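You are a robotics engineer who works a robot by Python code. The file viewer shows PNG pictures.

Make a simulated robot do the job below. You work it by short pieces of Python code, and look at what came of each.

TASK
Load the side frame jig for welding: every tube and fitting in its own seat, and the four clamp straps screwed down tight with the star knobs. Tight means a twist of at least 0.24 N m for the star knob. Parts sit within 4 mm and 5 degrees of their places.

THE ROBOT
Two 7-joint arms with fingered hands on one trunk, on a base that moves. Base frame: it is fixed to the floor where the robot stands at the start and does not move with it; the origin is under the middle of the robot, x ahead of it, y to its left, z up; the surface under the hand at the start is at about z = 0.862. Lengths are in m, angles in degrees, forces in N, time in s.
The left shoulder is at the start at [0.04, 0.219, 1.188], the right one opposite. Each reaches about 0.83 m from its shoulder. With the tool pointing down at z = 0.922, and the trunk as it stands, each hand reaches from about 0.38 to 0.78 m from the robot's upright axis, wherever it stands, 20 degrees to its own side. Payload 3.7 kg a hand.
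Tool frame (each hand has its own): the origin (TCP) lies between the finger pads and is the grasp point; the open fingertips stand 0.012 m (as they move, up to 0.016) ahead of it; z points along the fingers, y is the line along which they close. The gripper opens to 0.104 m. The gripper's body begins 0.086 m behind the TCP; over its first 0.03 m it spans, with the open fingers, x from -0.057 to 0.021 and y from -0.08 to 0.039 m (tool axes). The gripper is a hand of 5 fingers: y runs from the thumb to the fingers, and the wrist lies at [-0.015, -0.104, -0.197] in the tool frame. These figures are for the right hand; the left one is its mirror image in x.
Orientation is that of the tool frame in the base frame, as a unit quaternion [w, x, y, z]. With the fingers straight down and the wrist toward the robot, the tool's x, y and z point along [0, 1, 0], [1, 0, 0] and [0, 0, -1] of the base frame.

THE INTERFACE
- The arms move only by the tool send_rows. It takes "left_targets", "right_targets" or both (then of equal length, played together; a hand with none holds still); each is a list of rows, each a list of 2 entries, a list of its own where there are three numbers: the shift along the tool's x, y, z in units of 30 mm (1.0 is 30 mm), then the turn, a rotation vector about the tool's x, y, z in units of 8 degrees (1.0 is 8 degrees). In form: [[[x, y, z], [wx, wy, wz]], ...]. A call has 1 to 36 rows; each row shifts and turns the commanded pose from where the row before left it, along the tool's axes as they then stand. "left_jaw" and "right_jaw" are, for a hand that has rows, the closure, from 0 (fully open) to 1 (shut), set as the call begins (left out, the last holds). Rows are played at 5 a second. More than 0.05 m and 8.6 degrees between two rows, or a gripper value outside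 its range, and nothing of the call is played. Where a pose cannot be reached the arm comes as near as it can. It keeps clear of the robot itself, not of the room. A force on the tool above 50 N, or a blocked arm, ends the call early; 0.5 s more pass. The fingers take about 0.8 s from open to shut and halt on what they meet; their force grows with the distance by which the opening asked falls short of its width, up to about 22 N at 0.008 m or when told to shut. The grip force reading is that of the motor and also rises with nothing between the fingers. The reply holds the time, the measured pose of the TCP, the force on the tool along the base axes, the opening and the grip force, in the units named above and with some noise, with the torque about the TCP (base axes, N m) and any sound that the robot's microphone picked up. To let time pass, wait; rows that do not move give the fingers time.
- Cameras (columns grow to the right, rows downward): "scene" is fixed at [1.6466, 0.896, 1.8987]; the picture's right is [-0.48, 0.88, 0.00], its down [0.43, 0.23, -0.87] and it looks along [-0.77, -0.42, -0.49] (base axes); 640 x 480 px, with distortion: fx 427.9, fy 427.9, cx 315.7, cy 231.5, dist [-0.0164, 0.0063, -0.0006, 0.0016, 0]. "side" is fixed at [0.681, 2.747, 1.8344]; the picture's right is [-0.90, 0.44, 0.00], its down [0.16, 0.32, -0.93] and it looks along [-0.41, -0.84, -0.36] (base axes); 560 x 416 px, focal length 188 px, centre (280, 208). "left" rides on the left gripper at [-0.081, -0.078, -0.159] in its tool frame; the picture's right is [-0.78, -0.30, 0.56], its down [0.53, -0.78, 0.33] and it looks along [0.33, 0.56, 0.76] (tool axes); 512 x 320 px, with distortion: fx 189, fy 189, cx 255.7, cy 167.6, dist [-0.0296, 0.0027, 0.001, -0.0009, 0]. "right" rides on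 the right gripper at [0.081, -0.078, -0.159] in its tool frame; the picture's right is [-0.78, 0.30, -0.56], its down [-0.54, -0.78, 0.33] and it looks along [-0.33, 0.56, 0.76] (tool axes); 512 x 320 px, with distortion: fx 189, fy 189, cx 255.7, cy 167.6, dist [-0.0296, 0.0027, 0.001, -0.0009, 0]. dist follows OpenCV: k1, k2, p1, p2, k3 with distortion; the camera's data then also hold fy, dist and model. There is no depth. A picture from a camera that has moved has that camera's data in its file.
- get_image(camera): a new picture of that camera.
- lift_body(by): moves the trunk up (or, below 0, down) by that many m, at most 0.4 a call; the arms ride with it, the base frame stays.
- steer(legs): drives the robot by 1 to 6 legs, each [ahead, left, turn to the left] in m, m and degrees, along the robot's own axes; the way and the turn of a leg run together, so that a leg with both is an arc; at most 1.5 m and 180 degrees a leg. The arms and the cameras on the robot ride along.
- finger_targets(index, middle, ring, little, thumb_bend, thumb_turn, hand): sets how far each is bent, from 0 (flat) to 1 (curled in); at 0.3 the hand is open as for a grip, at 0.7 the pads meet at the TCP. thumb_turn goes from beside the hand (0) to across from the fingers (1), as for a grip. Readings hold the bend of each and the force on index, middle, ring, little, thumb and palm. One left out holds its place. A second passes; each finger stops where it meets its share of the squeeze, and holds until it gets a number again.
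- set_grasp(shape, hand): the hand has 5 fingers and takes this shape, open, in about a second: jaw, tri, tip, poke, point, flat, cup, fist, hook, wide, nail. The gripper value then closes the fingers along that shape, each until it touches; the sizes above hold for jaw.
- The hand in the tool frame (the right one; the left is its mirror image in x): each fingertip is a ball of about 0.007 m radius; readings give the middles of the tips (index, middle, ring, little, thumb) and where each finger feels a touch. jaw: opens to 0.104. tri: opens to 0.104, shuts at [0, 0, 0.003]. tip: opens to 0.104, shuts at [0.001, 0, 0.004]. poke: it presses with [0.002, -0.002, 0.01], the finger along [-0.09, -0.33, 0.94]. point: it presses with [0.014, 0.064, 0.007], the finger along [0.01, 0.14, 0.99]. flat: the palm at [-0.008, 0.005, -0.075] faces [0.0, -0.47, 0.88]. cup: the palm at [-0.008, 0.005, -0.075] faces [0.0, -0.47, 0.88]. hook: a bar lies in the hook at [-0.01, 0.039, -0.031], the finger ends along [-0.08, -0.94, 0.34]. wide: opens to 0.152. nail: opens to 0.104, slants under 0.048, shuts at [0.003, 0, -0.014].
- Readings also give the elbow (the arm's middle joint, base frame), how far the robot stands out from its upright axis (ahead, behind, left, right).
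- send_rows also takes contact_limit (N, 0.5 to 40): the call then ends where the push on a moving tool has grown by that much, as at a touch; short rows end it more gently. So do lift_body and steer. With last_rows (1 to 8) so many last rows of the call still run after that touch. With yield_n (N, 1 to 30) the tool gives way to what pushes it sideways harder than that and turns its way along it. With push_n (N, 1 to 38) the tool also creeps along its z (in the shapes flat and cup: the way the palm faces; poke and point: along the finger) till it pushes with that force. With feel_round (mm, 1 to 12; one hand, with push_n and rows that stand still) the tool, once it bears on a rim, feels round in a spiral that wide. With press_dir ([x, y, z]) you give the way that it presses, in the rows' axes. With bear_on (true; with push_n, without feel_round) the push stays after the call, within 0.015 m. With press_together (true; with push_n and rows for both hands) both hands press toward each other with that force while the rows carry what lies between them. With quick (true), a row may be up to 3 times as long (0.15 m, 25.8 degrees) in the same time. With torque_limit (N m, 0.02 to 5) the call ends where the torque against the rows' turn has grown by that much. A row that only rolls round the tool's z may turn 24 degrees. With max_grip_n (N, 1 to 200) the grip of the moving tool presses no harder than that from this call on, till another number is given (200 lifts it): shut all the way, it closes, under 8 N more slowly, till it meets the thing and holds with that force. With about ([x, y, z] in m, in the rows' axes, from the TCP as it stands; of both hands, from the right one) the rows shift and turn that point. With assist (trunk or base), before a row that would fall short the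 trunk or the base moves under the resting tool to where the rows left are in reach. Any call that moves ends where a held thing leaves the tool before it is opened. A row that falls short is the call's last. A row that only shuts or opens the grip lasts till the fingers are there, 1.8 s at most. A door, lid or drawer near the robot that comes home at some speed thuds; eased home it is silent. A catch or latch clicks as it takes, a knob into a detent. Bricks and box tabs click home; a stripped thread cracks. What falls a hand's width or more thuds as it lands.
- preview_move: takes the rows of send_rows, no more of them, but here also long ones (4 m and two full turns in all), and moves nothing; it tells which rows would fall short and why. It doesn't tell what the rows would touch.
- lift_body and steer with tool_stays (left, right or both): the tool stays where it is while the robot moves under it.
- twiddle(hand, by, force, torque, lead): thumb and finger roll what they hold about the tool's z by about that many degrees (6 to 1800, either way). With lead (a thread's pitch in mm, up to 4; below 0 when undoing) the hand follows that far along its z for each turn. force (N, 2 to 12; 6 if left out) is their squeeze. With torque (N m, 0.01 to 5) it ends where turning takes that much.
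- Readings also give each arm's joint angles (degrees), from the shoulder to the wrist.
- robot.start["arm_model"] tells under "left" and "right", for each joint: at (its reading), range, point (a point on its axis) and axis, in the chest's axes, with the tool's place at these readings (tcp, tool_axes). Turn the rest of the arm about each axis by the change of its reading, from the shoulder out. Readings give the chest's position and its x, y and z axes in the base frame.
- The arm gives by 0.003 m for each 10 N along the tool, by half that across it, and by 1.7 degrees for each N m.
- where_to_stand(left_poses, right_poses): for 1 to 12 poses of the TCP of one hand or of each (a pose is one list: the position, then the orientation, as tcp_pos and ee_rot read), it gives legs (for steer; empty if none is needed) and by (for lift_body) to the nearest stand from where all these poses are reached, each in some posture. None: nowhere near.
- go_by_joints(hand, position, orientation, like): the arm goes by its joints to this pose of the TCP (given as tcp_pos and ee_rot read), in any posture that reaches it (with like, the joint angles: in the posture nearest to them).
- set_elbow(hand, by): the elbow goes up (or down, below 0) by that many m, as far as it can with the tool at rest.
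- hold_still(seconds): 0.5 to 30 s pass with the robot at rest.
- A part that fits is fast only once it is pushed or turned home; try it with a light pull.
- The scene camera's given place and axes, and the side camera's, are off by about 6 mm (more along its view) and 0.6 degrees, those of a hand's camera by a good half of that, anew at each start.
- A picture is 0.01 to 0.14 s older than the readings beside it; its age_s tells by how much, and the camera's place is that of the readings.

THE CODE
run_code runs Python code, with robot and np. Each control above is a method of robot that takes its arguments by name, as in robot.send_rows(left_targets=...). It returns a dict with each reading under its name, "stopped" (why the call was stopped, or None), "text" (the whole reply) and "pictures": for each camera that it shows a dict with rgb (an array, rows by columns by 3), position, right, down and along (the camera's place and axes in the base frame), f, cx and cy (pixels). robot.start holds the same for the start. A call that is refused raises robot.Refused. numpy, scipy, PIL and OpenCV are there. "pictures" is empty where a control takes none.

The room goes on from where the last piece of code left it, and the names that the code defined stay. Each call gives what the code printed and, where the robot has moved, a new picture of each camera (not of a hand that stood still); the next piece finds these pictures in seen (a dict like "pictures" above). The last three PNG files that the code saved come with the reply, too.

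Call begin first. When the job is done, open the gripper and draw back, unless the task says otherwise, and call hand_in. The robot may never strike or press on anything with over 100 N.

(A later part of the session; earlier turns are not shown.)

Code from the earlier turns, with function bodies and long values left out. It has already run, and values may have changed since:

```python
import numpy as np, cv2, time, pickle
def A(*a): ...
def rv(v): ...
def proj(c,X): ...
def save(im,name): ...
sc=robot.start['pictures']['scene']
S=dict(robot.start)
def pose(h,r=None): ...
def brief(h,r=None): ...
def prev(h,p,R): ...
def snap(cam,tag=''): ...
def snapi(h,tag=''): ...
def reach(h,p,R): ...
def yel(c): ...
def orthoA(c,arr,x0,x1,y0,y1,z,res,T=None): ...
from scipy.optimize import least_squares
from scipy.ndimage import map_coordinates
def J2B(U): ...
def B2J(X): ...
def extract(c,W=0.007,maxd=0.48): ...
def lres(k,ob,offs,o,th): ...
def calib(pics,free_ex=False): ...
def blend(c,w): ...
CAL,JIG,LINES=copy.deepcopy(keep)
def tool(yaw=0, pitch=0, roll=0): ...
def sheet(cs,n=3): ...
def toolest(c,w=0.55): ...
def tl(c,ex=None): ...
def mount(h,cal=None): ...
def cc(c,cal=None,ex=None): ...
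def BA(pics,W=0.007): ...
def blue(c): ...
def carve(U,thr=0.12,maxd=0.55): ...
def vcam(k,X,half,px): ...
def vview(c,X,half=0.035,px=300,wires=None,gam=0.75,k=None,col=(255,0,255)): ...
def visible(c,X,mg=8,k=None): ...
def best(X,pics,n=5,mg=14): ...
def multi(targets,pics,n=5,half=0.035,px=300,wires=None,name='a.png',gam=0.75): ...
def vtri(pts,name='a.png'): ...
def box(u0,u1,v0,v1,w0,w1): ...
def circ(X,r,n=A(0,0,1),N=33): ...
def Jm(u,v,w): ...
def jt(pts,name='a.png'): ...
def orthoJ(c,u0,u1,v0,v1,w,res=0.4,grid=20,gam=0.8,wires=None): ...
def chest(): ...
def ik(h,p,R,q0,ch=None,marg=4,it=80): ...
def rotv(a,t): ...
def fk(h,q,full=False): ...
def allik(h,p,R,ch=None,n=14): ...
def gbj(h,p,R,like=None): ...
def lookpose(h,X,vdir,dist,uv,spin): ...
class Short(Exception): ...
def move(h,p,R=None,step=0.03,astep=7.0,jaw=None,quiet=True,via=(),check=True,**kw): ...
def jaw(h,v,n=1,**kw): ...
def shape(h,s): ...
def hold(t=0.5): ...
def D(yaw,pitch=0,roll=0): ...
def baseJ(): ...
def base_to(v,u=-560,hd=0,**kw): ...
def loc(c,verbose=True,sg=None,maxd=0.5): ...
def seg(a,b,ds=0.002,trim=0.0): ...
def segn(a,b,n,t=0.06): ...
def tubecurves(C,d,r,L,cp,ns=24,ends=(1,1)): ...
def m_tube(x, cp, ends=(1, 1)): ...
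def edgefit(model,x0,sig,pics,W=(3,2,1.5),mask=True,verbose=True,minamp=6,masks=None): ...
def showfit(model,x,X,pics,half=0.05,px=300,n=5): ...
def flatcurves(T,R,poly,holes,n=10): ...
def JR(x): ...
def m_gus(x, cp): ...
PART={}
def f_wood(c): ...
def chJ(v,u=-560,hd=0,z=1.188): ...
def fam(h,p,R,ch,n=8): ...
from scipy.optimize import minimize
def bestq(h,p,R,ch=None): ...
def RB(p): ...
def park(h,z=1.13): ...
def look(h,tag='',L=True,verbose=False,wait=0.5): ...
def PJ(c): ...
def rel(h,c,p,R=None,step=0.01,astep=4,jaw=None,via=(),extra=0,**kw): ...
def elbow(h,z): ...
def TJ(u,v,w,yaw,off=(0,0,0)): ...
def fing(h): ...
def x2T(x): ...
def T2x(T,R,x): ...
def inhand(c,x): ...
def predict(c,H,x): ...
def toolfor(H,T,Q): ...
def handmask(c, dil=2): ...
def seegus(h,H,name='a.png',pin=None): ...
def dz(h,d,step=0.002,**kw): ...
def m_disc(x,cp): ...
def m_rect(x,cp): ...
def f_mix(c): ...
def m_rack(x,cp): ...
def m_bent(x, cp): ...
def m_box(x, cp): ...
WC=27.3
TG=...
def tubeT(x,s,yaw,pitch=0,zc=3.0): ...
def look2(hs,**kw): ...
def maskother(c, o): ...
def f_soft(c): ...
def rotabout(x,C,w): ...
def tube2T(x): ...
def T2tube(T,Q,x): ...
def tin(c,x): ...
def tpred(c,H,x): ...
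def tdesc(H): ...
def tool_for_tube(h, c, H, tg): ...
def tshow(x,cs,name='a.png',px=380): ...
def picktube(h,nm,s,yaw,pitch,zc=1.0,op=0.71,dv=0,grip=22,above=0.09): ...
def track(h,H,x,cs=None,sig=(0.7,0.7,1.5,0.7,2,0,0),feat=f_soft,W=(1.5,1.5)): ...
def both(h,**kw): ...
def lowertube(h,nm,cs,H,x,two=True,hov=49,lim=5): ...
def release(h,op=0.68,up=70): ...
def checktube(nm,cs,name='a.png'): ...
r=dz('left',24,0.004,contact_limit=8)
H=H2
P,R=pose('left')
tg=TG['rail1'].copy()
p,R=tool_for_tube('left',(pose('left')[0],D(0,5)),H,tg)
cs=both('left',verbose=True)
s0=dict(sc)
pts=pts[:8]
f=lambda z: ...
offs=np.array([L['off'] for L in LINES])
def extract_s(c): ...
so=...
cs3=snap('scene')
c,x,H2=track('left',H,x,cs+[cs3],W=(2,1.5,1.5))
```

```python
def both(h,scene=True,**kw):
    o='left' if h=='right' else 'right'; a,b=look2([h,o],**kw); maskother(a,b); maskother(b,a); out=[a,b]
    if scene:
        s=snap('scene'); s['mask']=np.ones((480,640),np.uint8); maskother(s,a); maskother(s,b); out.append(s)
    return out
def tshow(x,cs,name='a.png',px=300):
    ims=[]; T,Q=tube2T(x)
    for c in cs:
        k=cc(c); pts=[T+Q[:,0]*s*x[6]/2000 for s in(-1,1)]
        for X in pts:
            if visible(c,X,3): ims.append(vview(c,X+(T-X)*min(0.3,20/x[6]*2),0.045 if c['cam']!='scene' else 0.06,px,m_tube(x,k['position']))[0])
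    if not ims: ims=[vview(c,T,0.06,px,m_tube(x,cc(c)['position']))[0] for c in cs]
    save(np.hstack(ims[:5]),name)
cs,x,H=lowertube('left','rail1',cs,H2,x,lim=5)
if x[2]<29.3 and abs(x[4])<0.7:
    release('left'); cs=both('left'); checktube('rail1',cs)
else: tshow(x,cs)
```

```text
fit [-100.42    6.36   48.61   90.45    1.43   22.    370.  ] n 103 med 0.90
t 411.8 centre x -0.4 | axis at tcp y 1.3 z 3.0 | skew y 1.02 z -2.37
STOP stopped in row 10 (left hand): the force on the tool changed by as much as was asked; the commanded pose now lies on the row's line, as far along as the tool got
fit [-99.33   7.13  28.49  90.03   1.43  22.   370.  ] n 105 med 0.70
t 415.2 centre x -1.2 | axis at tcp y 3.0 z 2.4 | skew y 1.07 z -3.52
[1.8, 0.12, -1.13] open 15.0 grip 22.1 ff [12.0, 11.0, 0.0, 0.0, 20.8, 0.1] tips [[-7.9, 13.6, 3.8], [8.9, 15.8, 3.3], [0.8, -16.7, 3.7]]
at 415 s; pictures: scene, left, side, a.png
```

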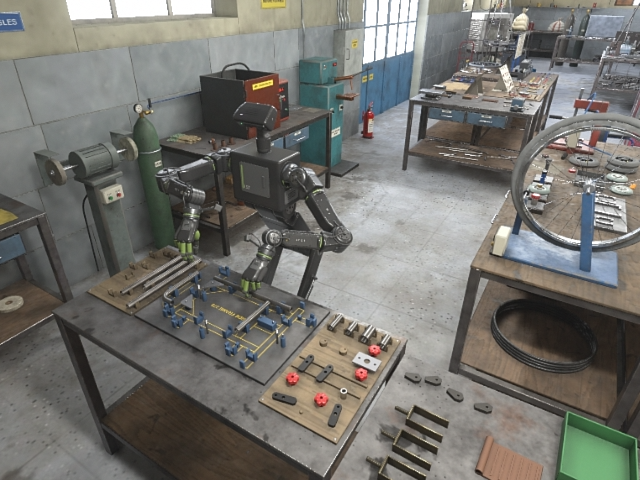

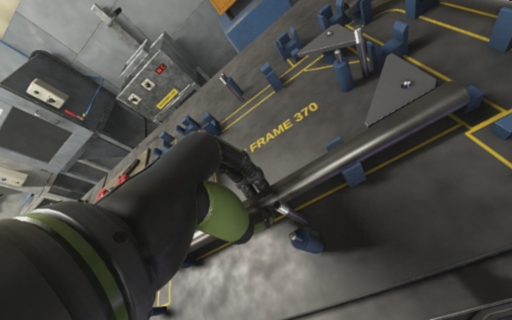

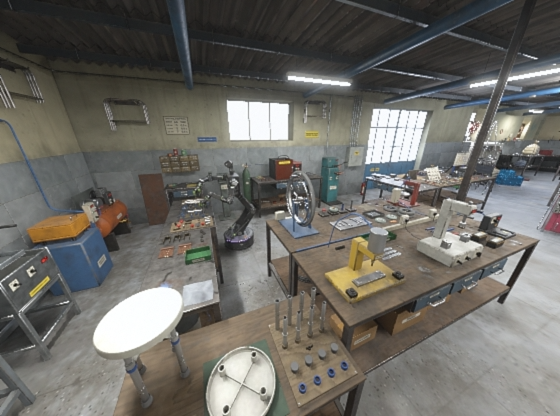

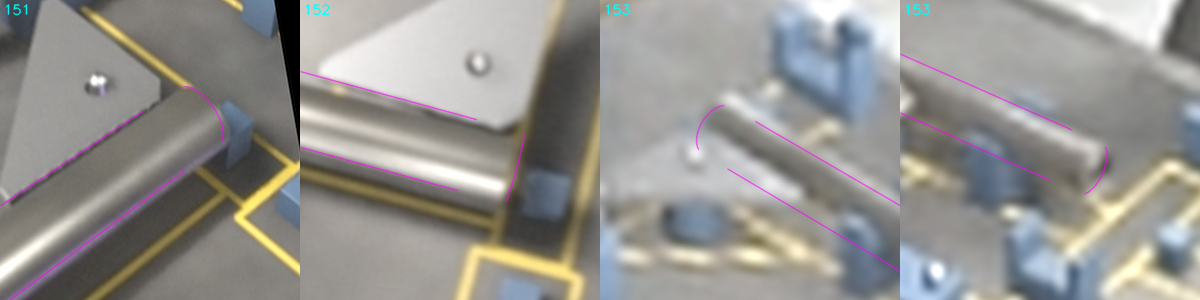

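```python
print(PJ(cs[0]))
x=TG['rail1'].copy()
save(np.vstack([np.hstack([vview(cs[0],Jm(-102,-150,27),0.05,380,w and m_tube(x,cc(cs[0])['position']))[0],vview(cs[0],Jm(-102,-60,27),0.05,380,w and m_tube(x,cc(cs[0])['position']))[0],vview(cs[1],Jm(-102,-130,27),0.06,380,w and m_tube(x,cc(cs[1])['position']))[0],vview(cs[2],Jm(-102,150,27),0.06,380,w and m_tube(x,cc(cs[2])['position']))[0]]) for w in(1,None)]),'a.png')
```

```text
[-102.5061    8.3984   30.6406   -2.1378   -4.9382    0.882 ]
at 415 s; pictures: a.png
```

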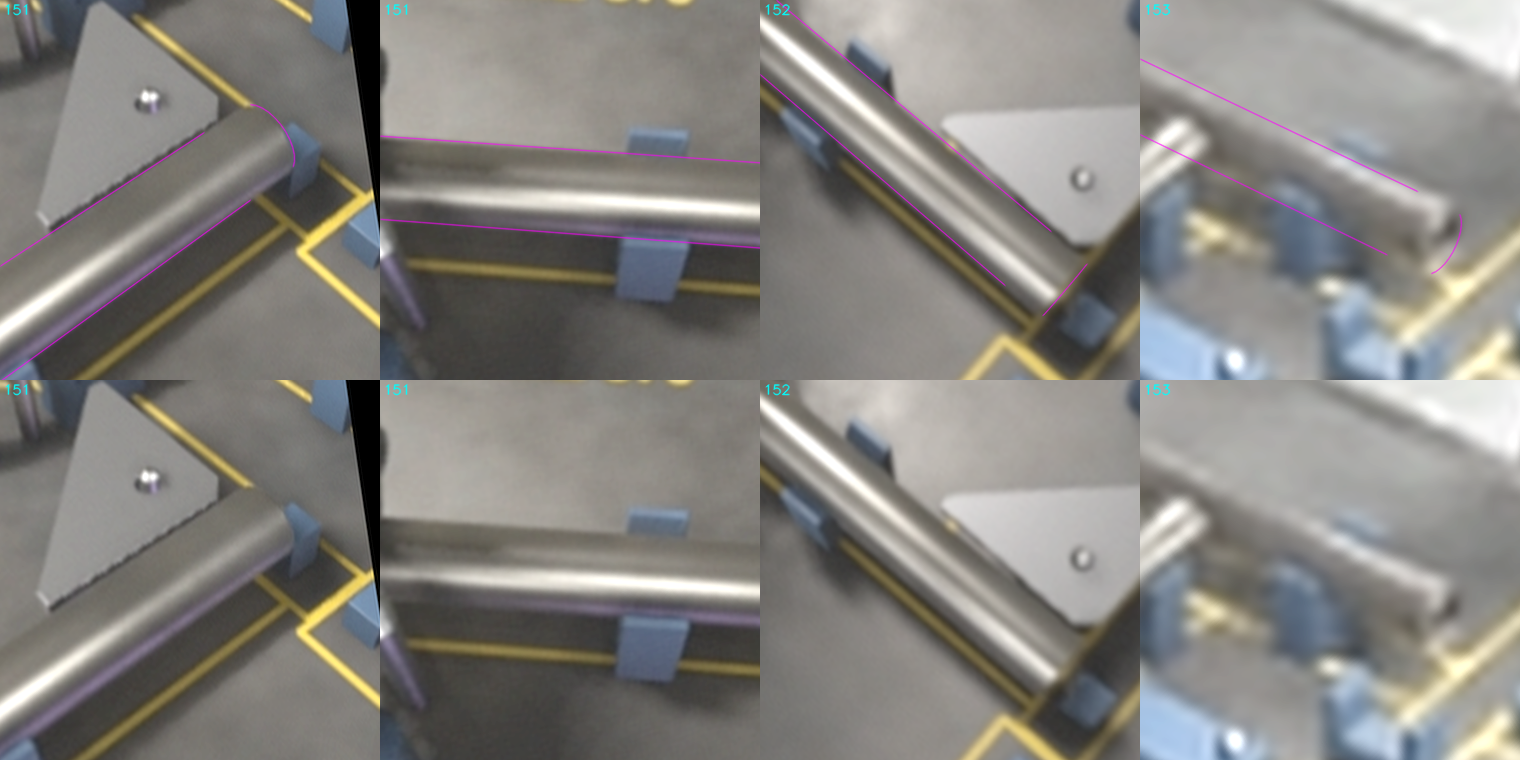

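```python
release('left'); cs=both('left',scene=False); checktube('rail1',cs,'b.png')
park('right')
move('left',Jm(-60,-100,160),D(-40),step=0.04)
base_to(-430,-565,-15)
c,x,H=picktube('left','back',7.5,-90,-6,zc=0.5,op=0.72)
r=dz('left',24,0.004,contact_limit=8); print(r['stopped'])
c,x,H2=track('left',H,x,sig=(0.5,0.3,0.5,0.3,2,0,0),W=(2,1.5)); print(fing('left'),S['left_mean force'],S['left_torque']); tshow(x,[c])
```

```text
fit [-102.27    7.96   27.15   90.15    0.22   22.    370.  ] n 110 med 0.53
rail1 off [ 0.2  0.1 -0.1  0.2  0.2]
base [-563. -429.] -14.8 None
[55.4, 29.6, -41.7, 79.7, 74.8, -86.5, -41.4] [0.4952, -0.0913, 1.043]
at [-1.  -2.1 -0.2] [0.08, 0.02, 0.02] open 27.5 grip 0.1 ff [0.1, 0.1, 0.0, 0.0, 0.1, 0.0] tips [[-8.0, 21.7, 4.1], [8.9, 20.6, 3.6], [0.1, -22.1, 2.6]]
open 13.8 grip 21.9 ff [11.6, 9.7, 0.0, 0.0, 21.7, 0.0] tips [[-7.9, 13.1, 3.8], [10.6, 14.1, 3.7], [0.3, -17.1, 3.5]] [-0.51, 1.26, -0.04]
fit [ -13.81 -421.36   18.37   -0.07    0.     22.    330.  ] n 36 med 0.33
centre x -8.2 | axis at tcp y -2.2 z -0.4 | skew y 0.04 z -0.23
None
fit [ -13.59 -421.95   44.96   -0.01    1.01   22.    330.  ] n 34 med 0.31
t 440.2 centre x -8.2 | axis at tcp y -2.0 z -0.7 | skew y -0.03 z -1.18
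open 13.9 grip 22.0 ff [12.2, 9.7, 0.1, 0.0, 21.6, 0.1] tips [[-7.9, 13.1, 3.8], [10.0, 12.3, 4.2], [0.3, -17.1, 3.5]] [-0.24, 0.42, -2.41] [-0.04, 0.0, 0.0]
at 440 s; pictures: scene, right, left, side, b.png, a.png
```

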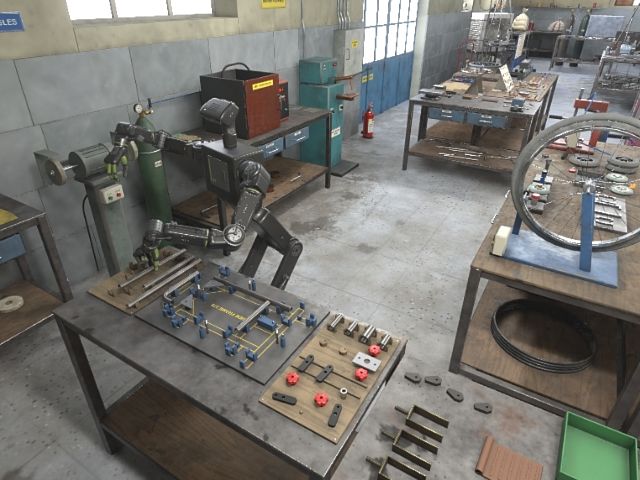

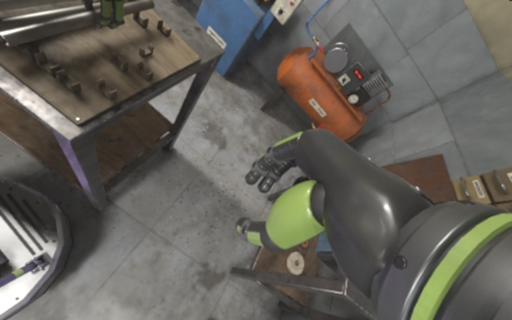

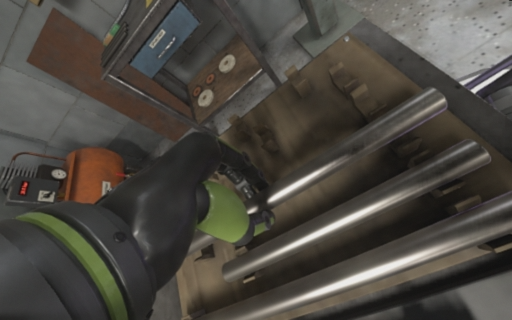

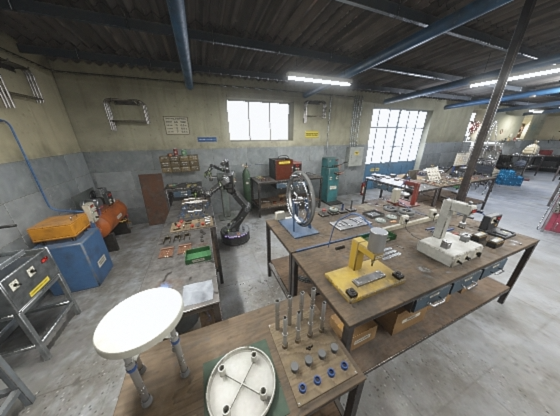

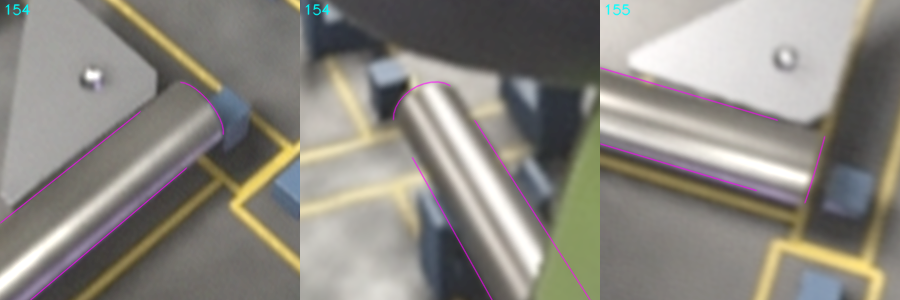

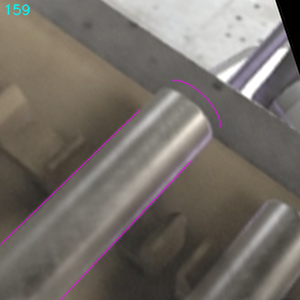

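```python
def gradims(c):
    if 'gx' not in c:
        f=f_soft(c); c['gx']=cv2.Sobel(f,cv2.CV_32F,1,0)/8; c['gy']=cv2.Sobel(f,cv2.CV_32F,0,1)/8
    return c['gx'],c['gy']
def escore(model,x,cs,ks,cap=8):
    tot=0
    for c,k in zip(cs,ks):
        gx,gy=gradims(c)
        for a in model(x,k['position']):
            uv=proj(k,a)
            if not np.isfinite(uv).all(): 
                uv=uv[np.isfinite(uv).all(1)]
                if len(uv)<3: continue
            tg=np.gradient(uv,axis=0); nn=np.c_[-tg[:,1],tg[:,0]]; nn/=np.linalg.norm(nn,axis=1,keepdims=True)+1e-9
            u=uv.astype(np.float32)[None]; m=cv2.remap(c['mask'],u[...,0],u[...,1],cv2.INTER_NEAREST)[0]
            g=cv2.remap(gx,u[...,0],u[...,1],cv2.INTER_LINEAR)[0]*nn[:,:1]+cv2.remap(gy,u[...,0],u[...,1],cv2.INTER_LINEAR)[0]*nn[:,1:]
            tot+=(np.minimum(np.linalg.norm(g,axis=1),cap)*m).sum()*(0.4 if c['cam']=='scene' else 1)
    return tot
def track(h,H,x,cs=None,sz=1.5,sy=0.5,sp=0.5,**kw):
    if cs is None: cs=look2([h])
    ks=[cc(c) for c in cs]; d=H[1][:,0]; G=H[0]-d*H[0][0]/d[0]
    def mk(z):
        Rw=rv((0,z[0],z[1])); return (G+Rw@(H[0]-G)+A(*z[2:5])/1000,Rw@H[1])
    sg=A(sz,sy,0.4,sp,sp*1.4)
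    cost=lambda z:-escore(m_tube,tpred(cs[0],mk(z),x),cs,ks)/8+0.5*((z/sg)**2).sum()
    cand=sorted([(cost(A(a,b,0,0,0)),a,b) for a in np.linspace(-2.5*sz,2.5*sz,21) for b in np.linspace(-2*sy,2*sy,7)])[:3]
    res=[minimize(cost,A(a,b,0,0,0),method='Nelder-Mead',options=dict(initial_simplex=np.vstack([A(a,b,0,0,0),A(a,b,0,0,0)+np.diag([0.3,0.2,0.4,0.4,0.4])]),maxfev=200,xatol=0.03,fatol=0.02)) for _,a,b in cand]
    z=min(res,key=lambda r:r.fun).x; H2=mk(z); x2=tpred(cs[0],H2,x); print('t',S['clock'],np.round(x2[:5],1),tdesc(H2)); return cs[0],x2,H2
c,x,H2=track('left',H,x,[c]); tshow(x,[c])
for hd in (0,-15):
    for v in(100,200,300): print(hd,v,bestq('left',Jm(20,205,28),D(-90,0),chJ(v,-565,hd)))
```

```text
t 440.2 [ -13.4 -422.1   44.3    0.4    2.9] centre x -8.0 | axis at tcp y -1.9 z -0.2 | skew y -0.62 z -3.02
0 100 (47, [78, 24, -86, 51, 117, -67, -72], 1.13)
0 200 (34, [80, 11, -90, 46, 118, -63, -66], 1.13)
0 300 (15, [80, -8, -90, 25, 119, -63, -67], 1.13)
-15 100 (52, [71, 50, -79, 73, 112, -63, -62], 1.12)
-15 200 (56, [74, 38, -82, 71, 108, -59, -52], 1.12)
-15 300 (46, [76, 23, -84, 61, 105, -57, -47], 1.12)
at 440 s; pictures: a.png
```

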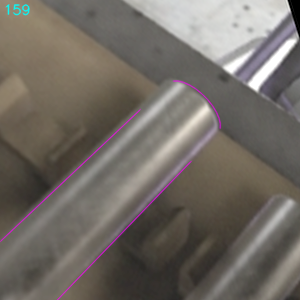

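```python
H=H2
P,R=pose('left'); tg=A(0,-330,140,0,0,22,330); p,R2=tool_for_tube('left',(P,D(-90,0)),H,tg)
move('left',p,R2,step=0.025,astep=3,via=[(P+A(0,0,0.08),R)])
base_to(170,-565,-15)
tg=TG['back'].copy(); tg[2]=75
p,R=tool_for_tube('left',(pose('left')[0],D(-90,0)),H,tg)
move('left',p,R,step=0.025,astep=4,via=[(p+A(0,0,0.05),R)]); print(S['left_joint angles'],S['left_elbow'])
move('right',Jm(-20,30,150),D(35),step=0.04); print(S['right_elbow'],S['right_joint angles'])
cs=both('left',verbose=True)
c,x,H2=track('left',H,x,cs); tshow(x,cs); print(fing('left'))
```

```text
base [-567.  168.] -14.8 None
[57.4, 29.5, -36.1, 68.8, 80.5, -88.9, -51.7] [0.528, 0.5099, 1.0534]
[0.3658, -0.1562, 1.1566] [82.0, 21.5, -74.1, 81.9, 74.7, -65.2, 9.6]
160 loc n 145 med 0.06 [-0.14 -0.92 -0.03 -0.06  0.06 -0.05]
161 loc n 129 med 0.04 [-0.38 -0.1   0.42  0.02  0.08  0.06]
t 452.2 [ 15.3 206.6  72.9  -0.7  -0.1] centre x -7.6 | axis at tcp y -2.5 z 0.3 | skew y -0.33 z -2.80
open 12.5 grip 22.0 ff [12.1, 9.0, 0.0, 0.0, 21.0, 0.0] tips [[-7.9, 13.1, 3.8], [9.5, 12.7, 4.9], [-0.7, -18.0, 3.2]]
at 452 s; pictures: scene, right, left, side, a.png
```

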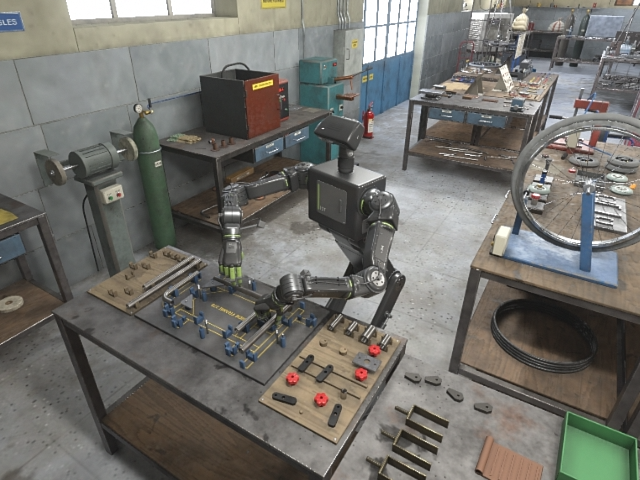

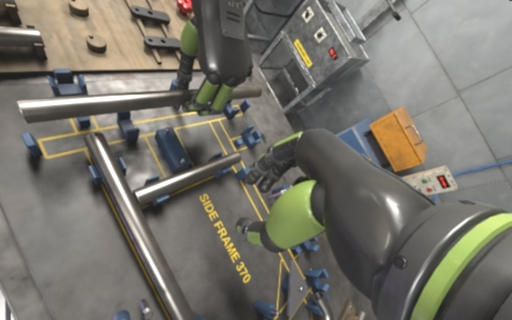

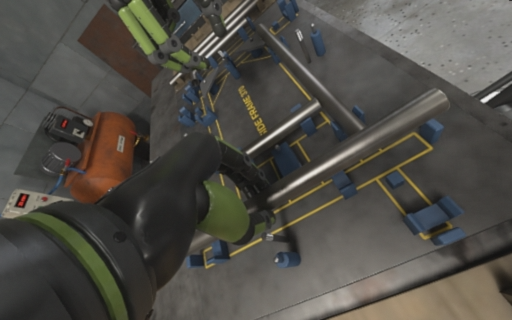

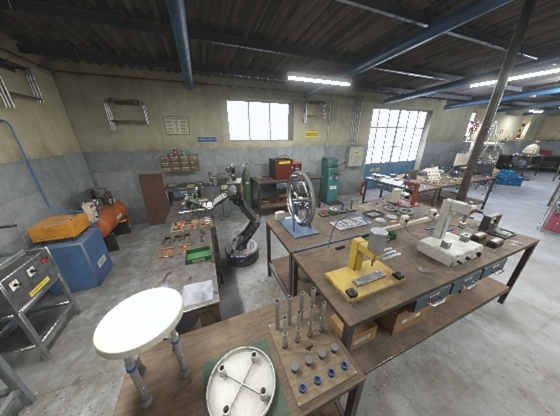

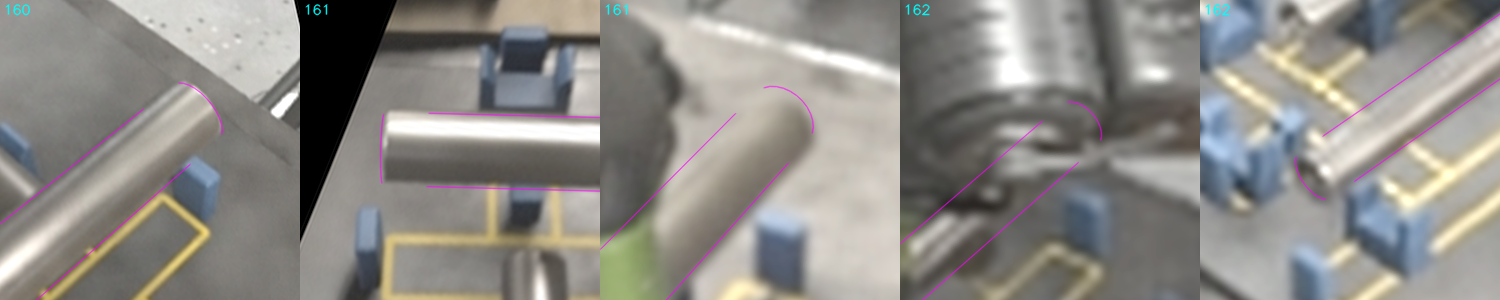

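```python
def lowertube(h,nm,cs,H,x,hov=49,lim=5,two=True):
    tg=TG[nm].copy(); tg[2]=hov; p,R=tool_for_tube(h,cs[0],H,tg); rel(h,cs[0],p,R,step=0.005,astep=1.5,contact_limit=4)
    cs=both(h) if two else look2([h]); c,x,H=track(h,H,x,cs,sz=0.4,sy=0.25,sp=0.3)
    tg[2]=WC-2.5; p,R=tool_for_tube(h,c,H,tg)
    r=rel(h,c,p,R,step=0.003,astep=1,via=[(p+A(0,0,(hov-WC)/1000),R)],contact_limit=lim)
    cs=both(h) if two else look2([h]); c,x,H=track(h,H,x,cs,sz=0.7,sy=0.4,sp=0.4); print(S[h+'_mean force'],fing(h)); return cs,x,H
cs,x,H=lowertube('left','back',cs,H2,x,lim=5)
tshow(x,cs)
```

```text
t 454.8 [ 10.4 204.9  49.1   0.6  -0.1] centre x -7.5 | axis at tcp y -2.3 z 0.4 | skew y -0.68 z -2.97
STOP stopped in row 10 (left hand): the force on the tool changed by as much as was asked; the commanded pose now lies on the row's line, as far along as the tool got
t 458.1 [ 11.6 205.1  28.5  -0.2   0.3] centre x -7.9 | axis at tcp y -2.1 z 0.2 | skew y -0.32 z -3.27
[-0.08, 1.6, -0.74] open 11.5 grip 21.3 ff [12.2, 8.3, 0.0, 0.0, 22.4, 0.1] tips [[-9.9, 12.5, 4.3], [7.9, 13.0, 4.0], [-1.3, -18.3, 3.8]]
at 458 s; pictures: scene, left, side, a.png
```

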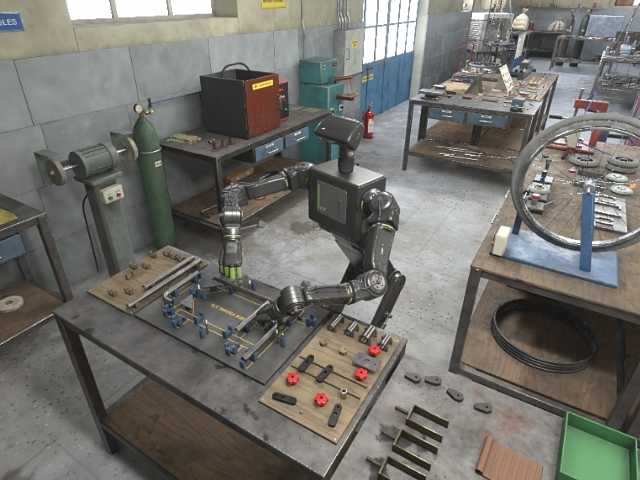

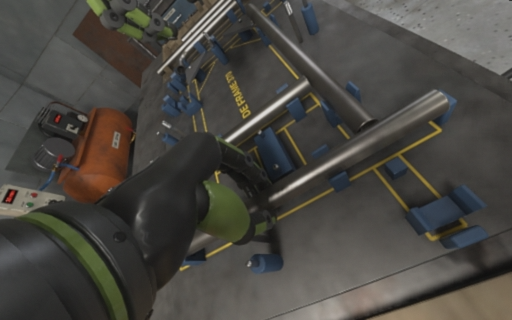

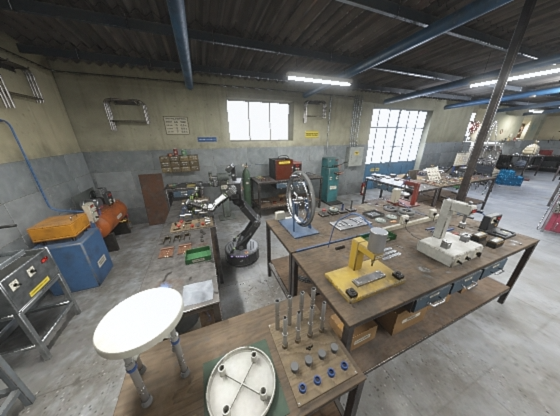

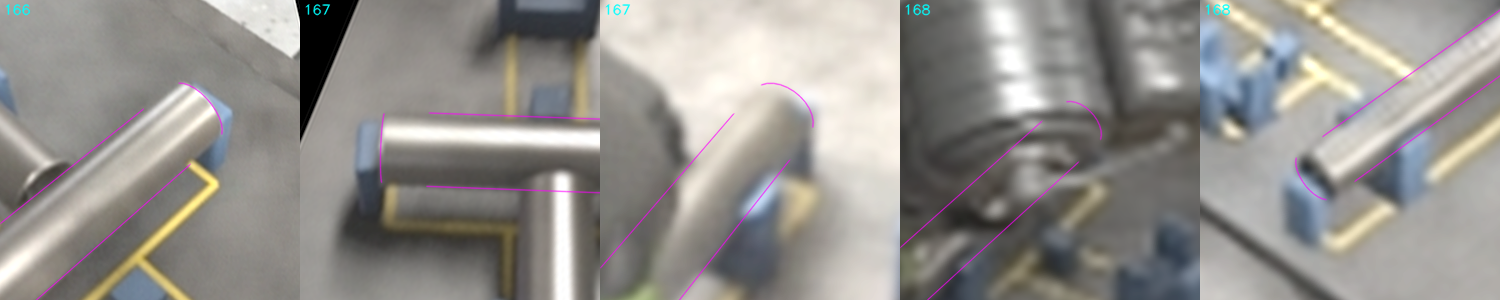

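```python
release('left',0.69); cs=both('left',scene=False); checktube('back',cs,'b.png')
park('left'); move('right',Jm(-80,-60,170),D(50),step=0.04)
base_to(-300,-565,15)
shape('right','tip')
c,x,H=picktube('right','post',6.0,90,15,zc=0.8,op=0.72)
r=dz('right',22,0.004,contact_limit=8); print(r['stopped'])
for i in range(2):
    c,x,H=track('right',H,x,sz=2.5,sy=0.7); print(fing('right'),S['right_mean force']); hold(2)
tshow(x,[c])
```

```text
fit [ 11.59 205.07  27.82  -0.09  -0.06  22.   330.  ] n 123 med 0.47
back off [-1.  -0.3  0.5 -0.1 -0.1]
base [-571. -302.] 14.8 None
[52.5, 57.6, -55.5, 90.9, 113.9, -59.3, -59.8] [0.4, -0.6442, 1.0843]
at [-1.2  1.6  0.3] [0.33, -0.3, 0.31] open 27.6 grip 0.0 ff [0.1, 0.1, 0.1, 0.1, 0.1, 0.0] tips [[-1.0, 21.3, 4.4], [-9.0, -3.7, -46.8], [0.2, -21.9, 3.2]]
open 14.7 grip 21.9 ff [20.4, 0.0, 0.0, 0.1, 20.3, 0.1] tips [[1.0, 12.9, 3.9], [-9.1, -2.7, -56.3], [0.4, -16.0, 2.6]] [0.58, 0.35, -0.29]
fit [ -46.84 -377.38   18.3    -0.13    0.     22.    260.  ] n 44 med 0.32
centre x 4.2 | axis at tcp y -0.8 z 0.9 | skew y -0.04 z -0.07
None
t 484.4 [ -47.9 -377.3   39.2   -0.     2.9] centre x 4.3 | axis at tcp y -0.8 z 0.7 | skew y -0.88 z 2.69
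open 14.3 grip 22.0 ff [21.1, 0.0, 0.0, 0.0, 21.4, 0.1] tips [[1.0, 12.9, 3.9], [-7.9, -1.8, -58.8], [-0.4, -15.9, 2.6]] [0.19, -0.76, -1.76]
t 486.9 [ -47.8 -377.3   39.5   -0.3    1.6] centre x 4.2 | axis at tcp y -0.6 z 0.6 | skew y -0.29 z 1.54
open 14.1 grip 21.8 ff [20.9, 0.1, 0.1, 0.0, 21.3, 0.1] tips [[0.4, 12.4, 3.6], [-7.9, -1.8, -58.8], [-0.4, -15.9, 2.6]] [0.41, -0.22, -2.26]
at 489 s; pictures: scene, right, left, side, b.png, a.png
```

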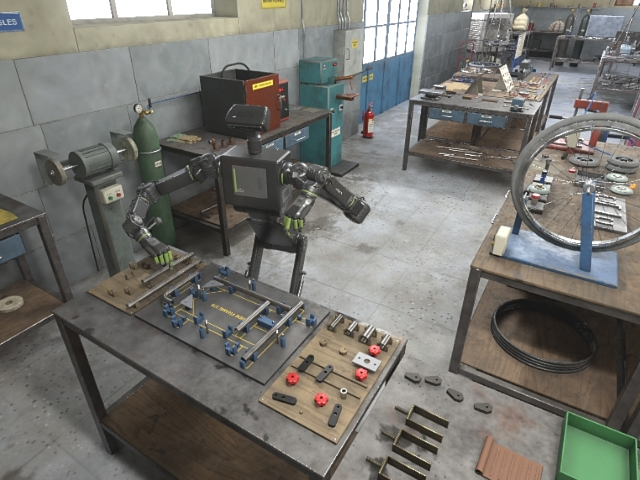

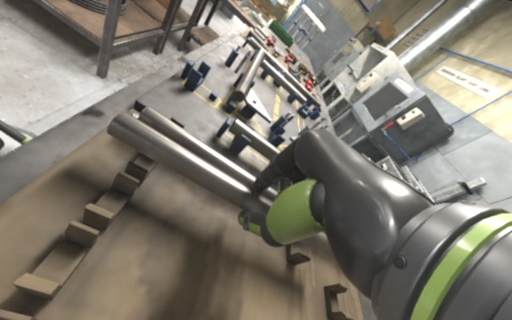

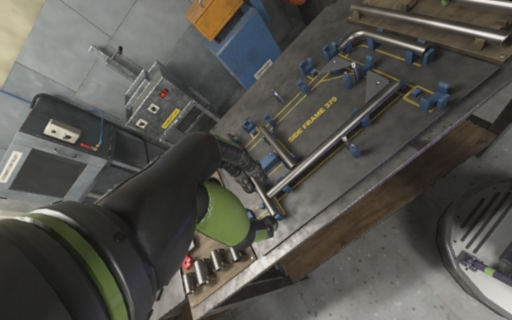

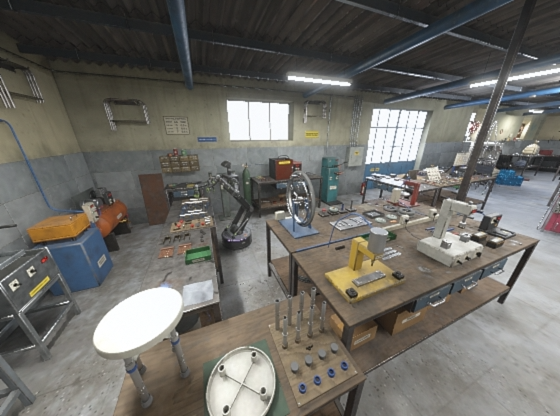

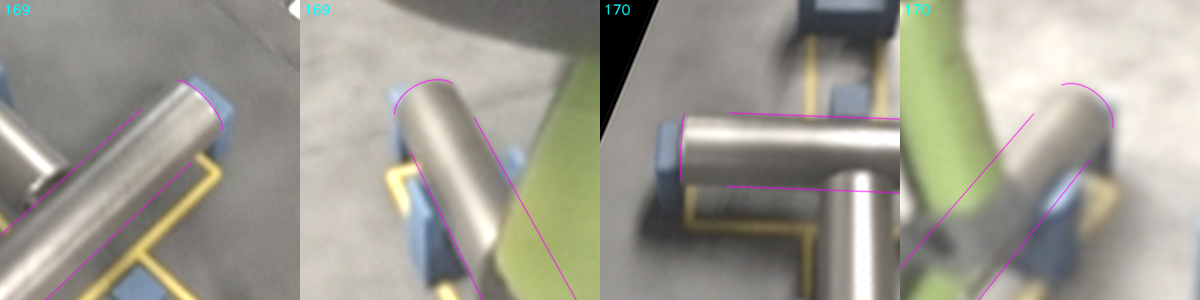

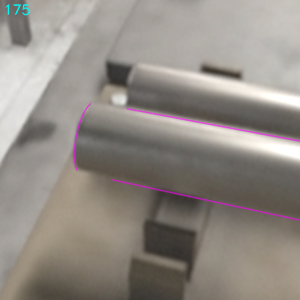

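```python
r=dz('right',-24,0.004,contact_limit=4); print(r['stopped'])
jaw('right',0.72,2); c=look2(['right'])[0]
x=edgefit(m_tube,PART['post'],(1.5,0.7,0.3,0.3,0,0,0),[c],feat=f_mix,minamp=3,W=(2,1.5))
p,R=tubeT(x,7.0,90,15,0.8); rel('right',c,p,R,step=0.002)
r=jaw('right',1.0,1,max_grip_n=22); c=look2(['right'])[0]; print(fing('right'))
x=edgefit(m_tube,x,(1.5,0.7,0.3,0.3,0,0,0),[c],feat=f_mix,minamp=3,W=(2,1.5)); H=tin(c,x); print(tdesc(H))
r=dz('right',25,0.004,contact_limit=8); c,x,H=track('right',H,x,sz=2.5,sy=0.4)
tg=TG['post'].copy(); tg[2]=78
p,R=tool_for_tube('right',(pose('right')[0],D(90,15)),H,tg); P,Rr=pose('right')
move('right',p,R,step=0.02,astep=2,via=[(P+A(0,0,0.06),R),(p+A(0,0,0.025),R)]); print(S['right_joint angles'],S['right_elbow'])
move('left',Jm(0,-10,150),D(-40),step=0.04); print(S['left_elbow'],S['left_joint angles'])
cs=both('right',verbose=True)
c,x,H2=track('right',H,x,cs,sz=2,sy=0.7); tshow(x,cs); print(fing('right'))
```

```text
None
fit [ -48.59 -377.44   18.31    0.07    0.     22.    260.  ] n 46 med 0.30
open 16.7 grip 21.8 ff [20.7, 0.0, 0.0, 0.0, 19.8, 0.0] tips [[2.1, 13.3, 4.5], [-7.9, -2.7, -56.0], [0.8, -16.6, 1.6]]
fit [ -49.11 -378.05   18.15    0.13    0.     22.    260.  ] n 45 med 0.31
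centre x 8.2 | axis at tcp y -0.3 z -0.6 | skew y -0.49 z -0.10
t 497.4 [ -49.7 -378.1   42.3   -1.2    7.3] centre x 8.0 | axis at tcp y -0.6 z -0.3 | skew y -0.87 z 7.26
[69.6, 22.7, -62.8, 57.2, 108.2, -64.7, -52.2] [0.4971, -0.4705, 1.09]
[0.3644, 0.1704, 1.0895] [68.7, 22.3, -39.0, 66.0, 68.1, -83.3, -26.9]
179 loc n 92 med 0.05 [ 0.47  0.15 -0.11 -0.01 -0.07  0.02]
180 loc n 95 med 0.06 [ 0.71  0.77 -0.12  0.03 -0.07  0.07]
t 504.6 [   8.  -191.3   82.1    0.9   -3.7] centre x 8.7 | axis at tcp y -0.7 z -0.7 | skew y -0.92 z 3.43
open 16.7 grip 22.0 ff [20.0, 0.0, 0.0, 0.1, 20.4, 0.0] tips [[2.1, 13.3, 3.7], [-7.5, -2.1, -58.3], [1.1, -16.4, 2.2]]
at 505 s; pictures: scene, right, left, side, a.png
```

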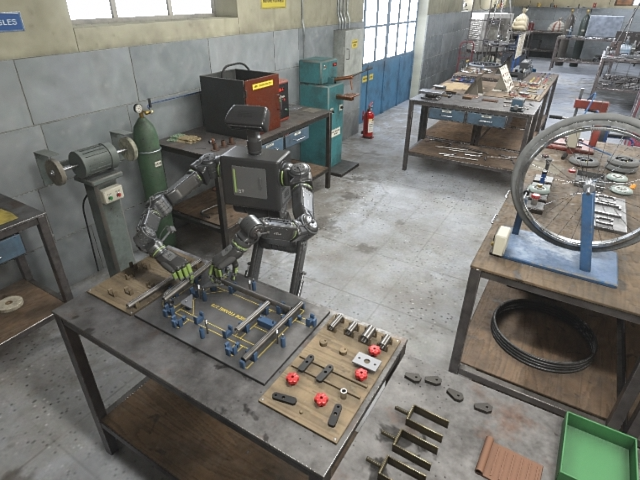

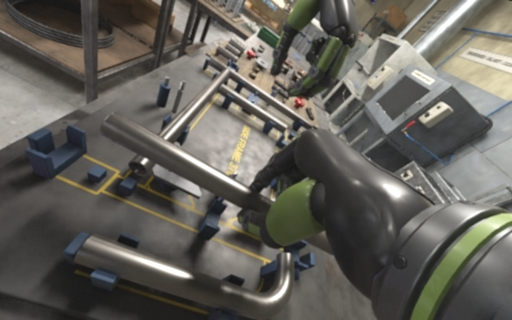

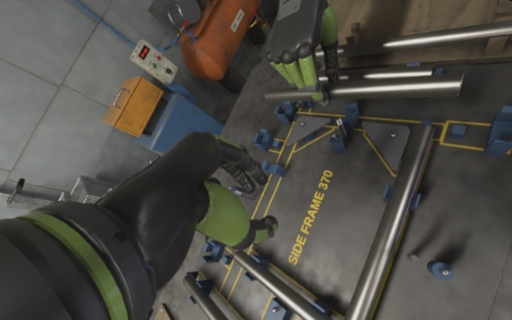

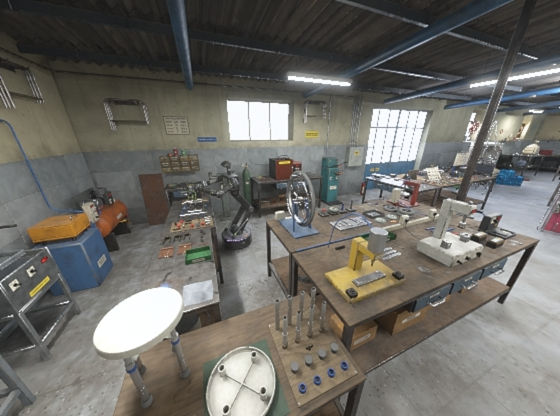

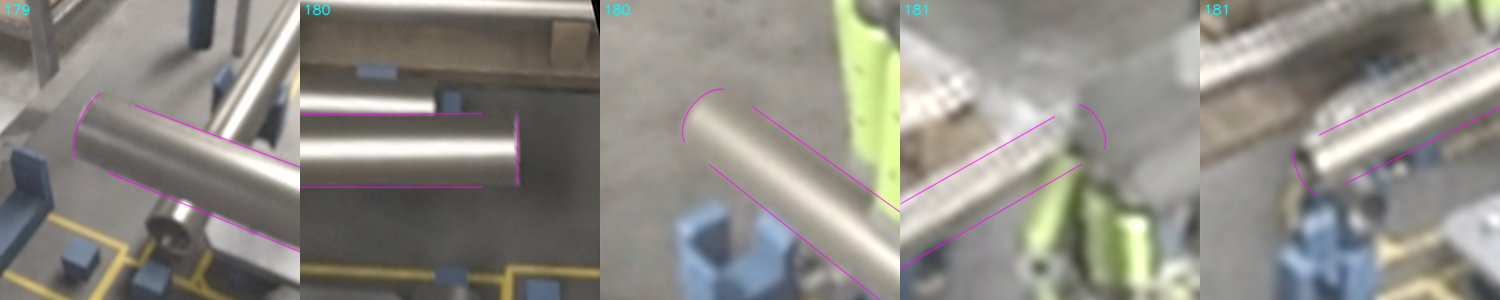

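```python
tg=TG['post'].copy(); tg[2]=68; p,R=tool_for_tube('right',cs[0],H2,tg); rel('right',cs[0],p,R,step=0.005,astep=1)
cs=both('right'); c,x,H=track('right',H2,x,cs,sz=0.7,sy=0.4)
cs,x,H=lowertube('right','post',cs,H,x,hov=51,lim=5)
tshow(x,cs)
P,R=tl(cs[0]); print(B2J(P+R@cs[0]['tips'][0])*1000)
save(np.hstack([vview(cs[1],Jm(30,-175,30),0.06,500)[0],vview(cs[1],Jm(-80,-175,30),0.06,500)[0],vview(cs[1],Jm(100,-195,30),0.06,500)[0]]),'b.png')
```

```text
t 507.1 [   7.3 -188.3   67.6   -0.1   -0.2] centre x 8.4 | axis at tcp y -0.7 z -0.7 | skew y -0.70 z 3.43
t 508.9 [   7.  -189.9   50.6   -0.2   -0.2] centre x 8.3 | axis at tcp y -0.8 z -0.6 | skew y -0.69 z 3.32
STOP stopped in row 9 (right hand): the force on the tool changed by as much as was asked; the commanded pose now lies on the row's line, as far along as the tool got
t 512.1 [   7.8 -189.5   27.1    0.1    0. ] centre x 8.2 | axis at tcp y -0.5 z -0.3 | skew y -0.43 z 3.26
[0.45, 0.07, -0.87] open 16.8 grip 21.9 ff [20.4, 0.1, 0.0, 0.1, 20.3, 0.1] tips [[2.1, 13.3, 3.7], [-7.5, -2.1, -58.3], [2.3, -16.1, 1.8]]
[  13.7103 -175.1603   27.0254]
at 512 s; pictures: scene, right, side, a.png, b.png
```

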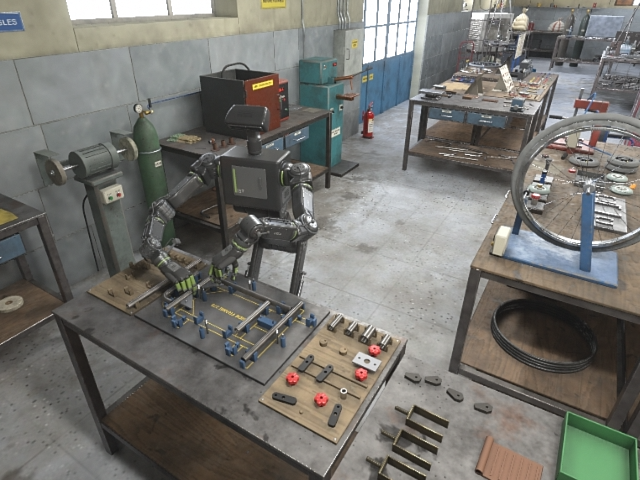

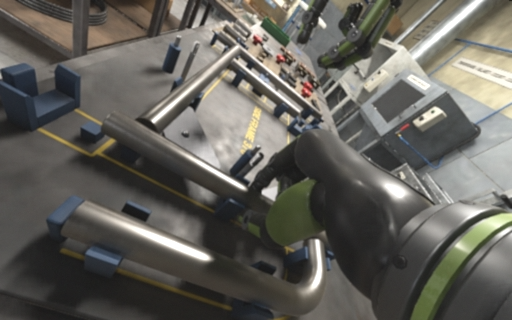

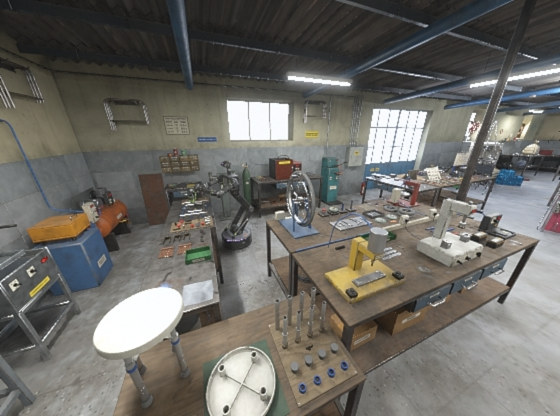

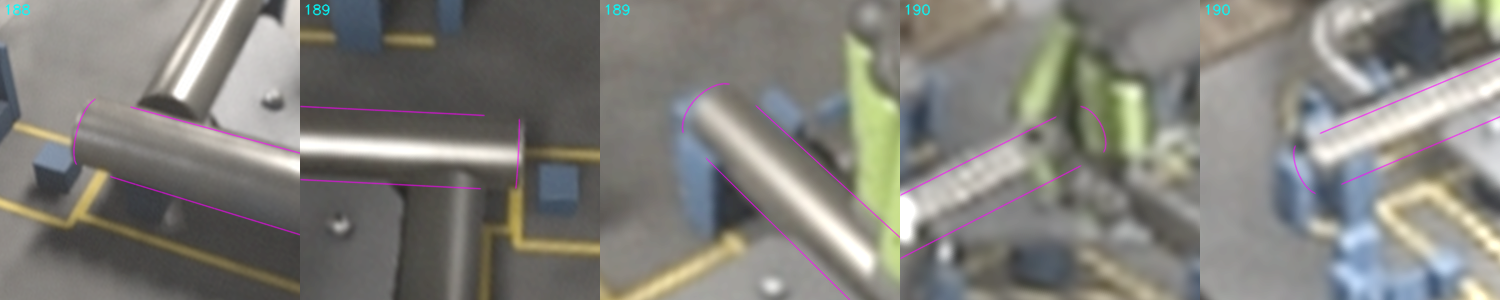

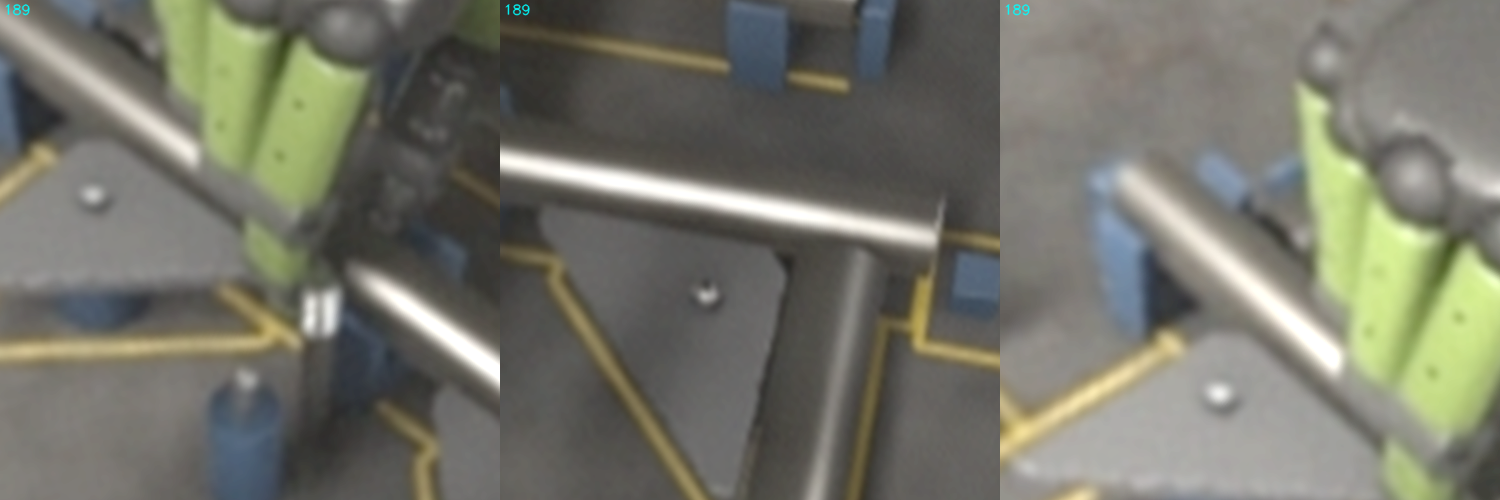

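```python
release('right',0.71); cs=both('right',scene=False); checktube('post',cs,'b.png')
park('right'); move('left',Jm(-40,-100,170),D(-50),step=0.04)
base_to(-360,-565,-15)
shape('left','tip')
PART['railU']=PART['rail1'].copy()
c,x,H=picktube('left','railU',6.5,-90,5,zc=0.5,op=0.70)
r=dz('left',26,0.004,contact_limit=8); print(r['stopped'])
c,x,H=track('left',H,x,sz=2.0,sy=0.4); print(fing('left'),S['left_mean force']); tshow(x,[c])
```

```text
fit [   5.27 -189.76   27.96    0.41    0.02   22.    260.  ] n 139 med 0.58
post off [-2.3 -0.1  0.7  0.4  0. ]
base [-562. -358.] -14.5 None
[50.7, 31.2, -33.1, 76.5, 81.0, -83.3, -51.1] [0.485, 0.0016, 1.0247]
at [-0.2 -1.   2.6] [0.04, 0.42, -0.41] open 30.6 grip 0.0 ff [0.0, 0.1, 0.0, 0.0, 0.0, 0.0] tips [[0.2, 22.1, 4.3], [8.1, -4.3, -46.5], [0.6, -22.8, 3.2]]
open 15.7 grip 21.7 ff [20.2, 0.1, 0.1, 0.0, 20.6, 0.1] tips [[-2.1, 13.1, 3.9], [9.0, -3.6, -55.8], [2.3, -17.1, 2.5]] [-0.35, 0.53, -0.43]
fit [   6.98 -333.29   18.21    0.01    0.     22.    370.  ] n 34 med 0.29
centre x -6.3 | axis at tcp y -1.7 z 1.6 | skew y -0.19 z 0.02
None
t 536.2 [   7.9 -332.9   46.3    0.3    0.4] centre x -6.4 | axis at tcp y -1.6 z 1.5 | skew y -0.42 z -0.32
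open 15.7 grip 22.4 ff [18.7, 0.1, 0.1, 0.0, 18.8, 0.1] tips [[-1.4, 13.7, 4.9], [8.4, -2.2, -59.1], [-5.7, -17.9, 3.1]] [-0.14, -0.39, -2.46]
at 536 s; pictures: scene, right, left, side, b.png, a.png
```

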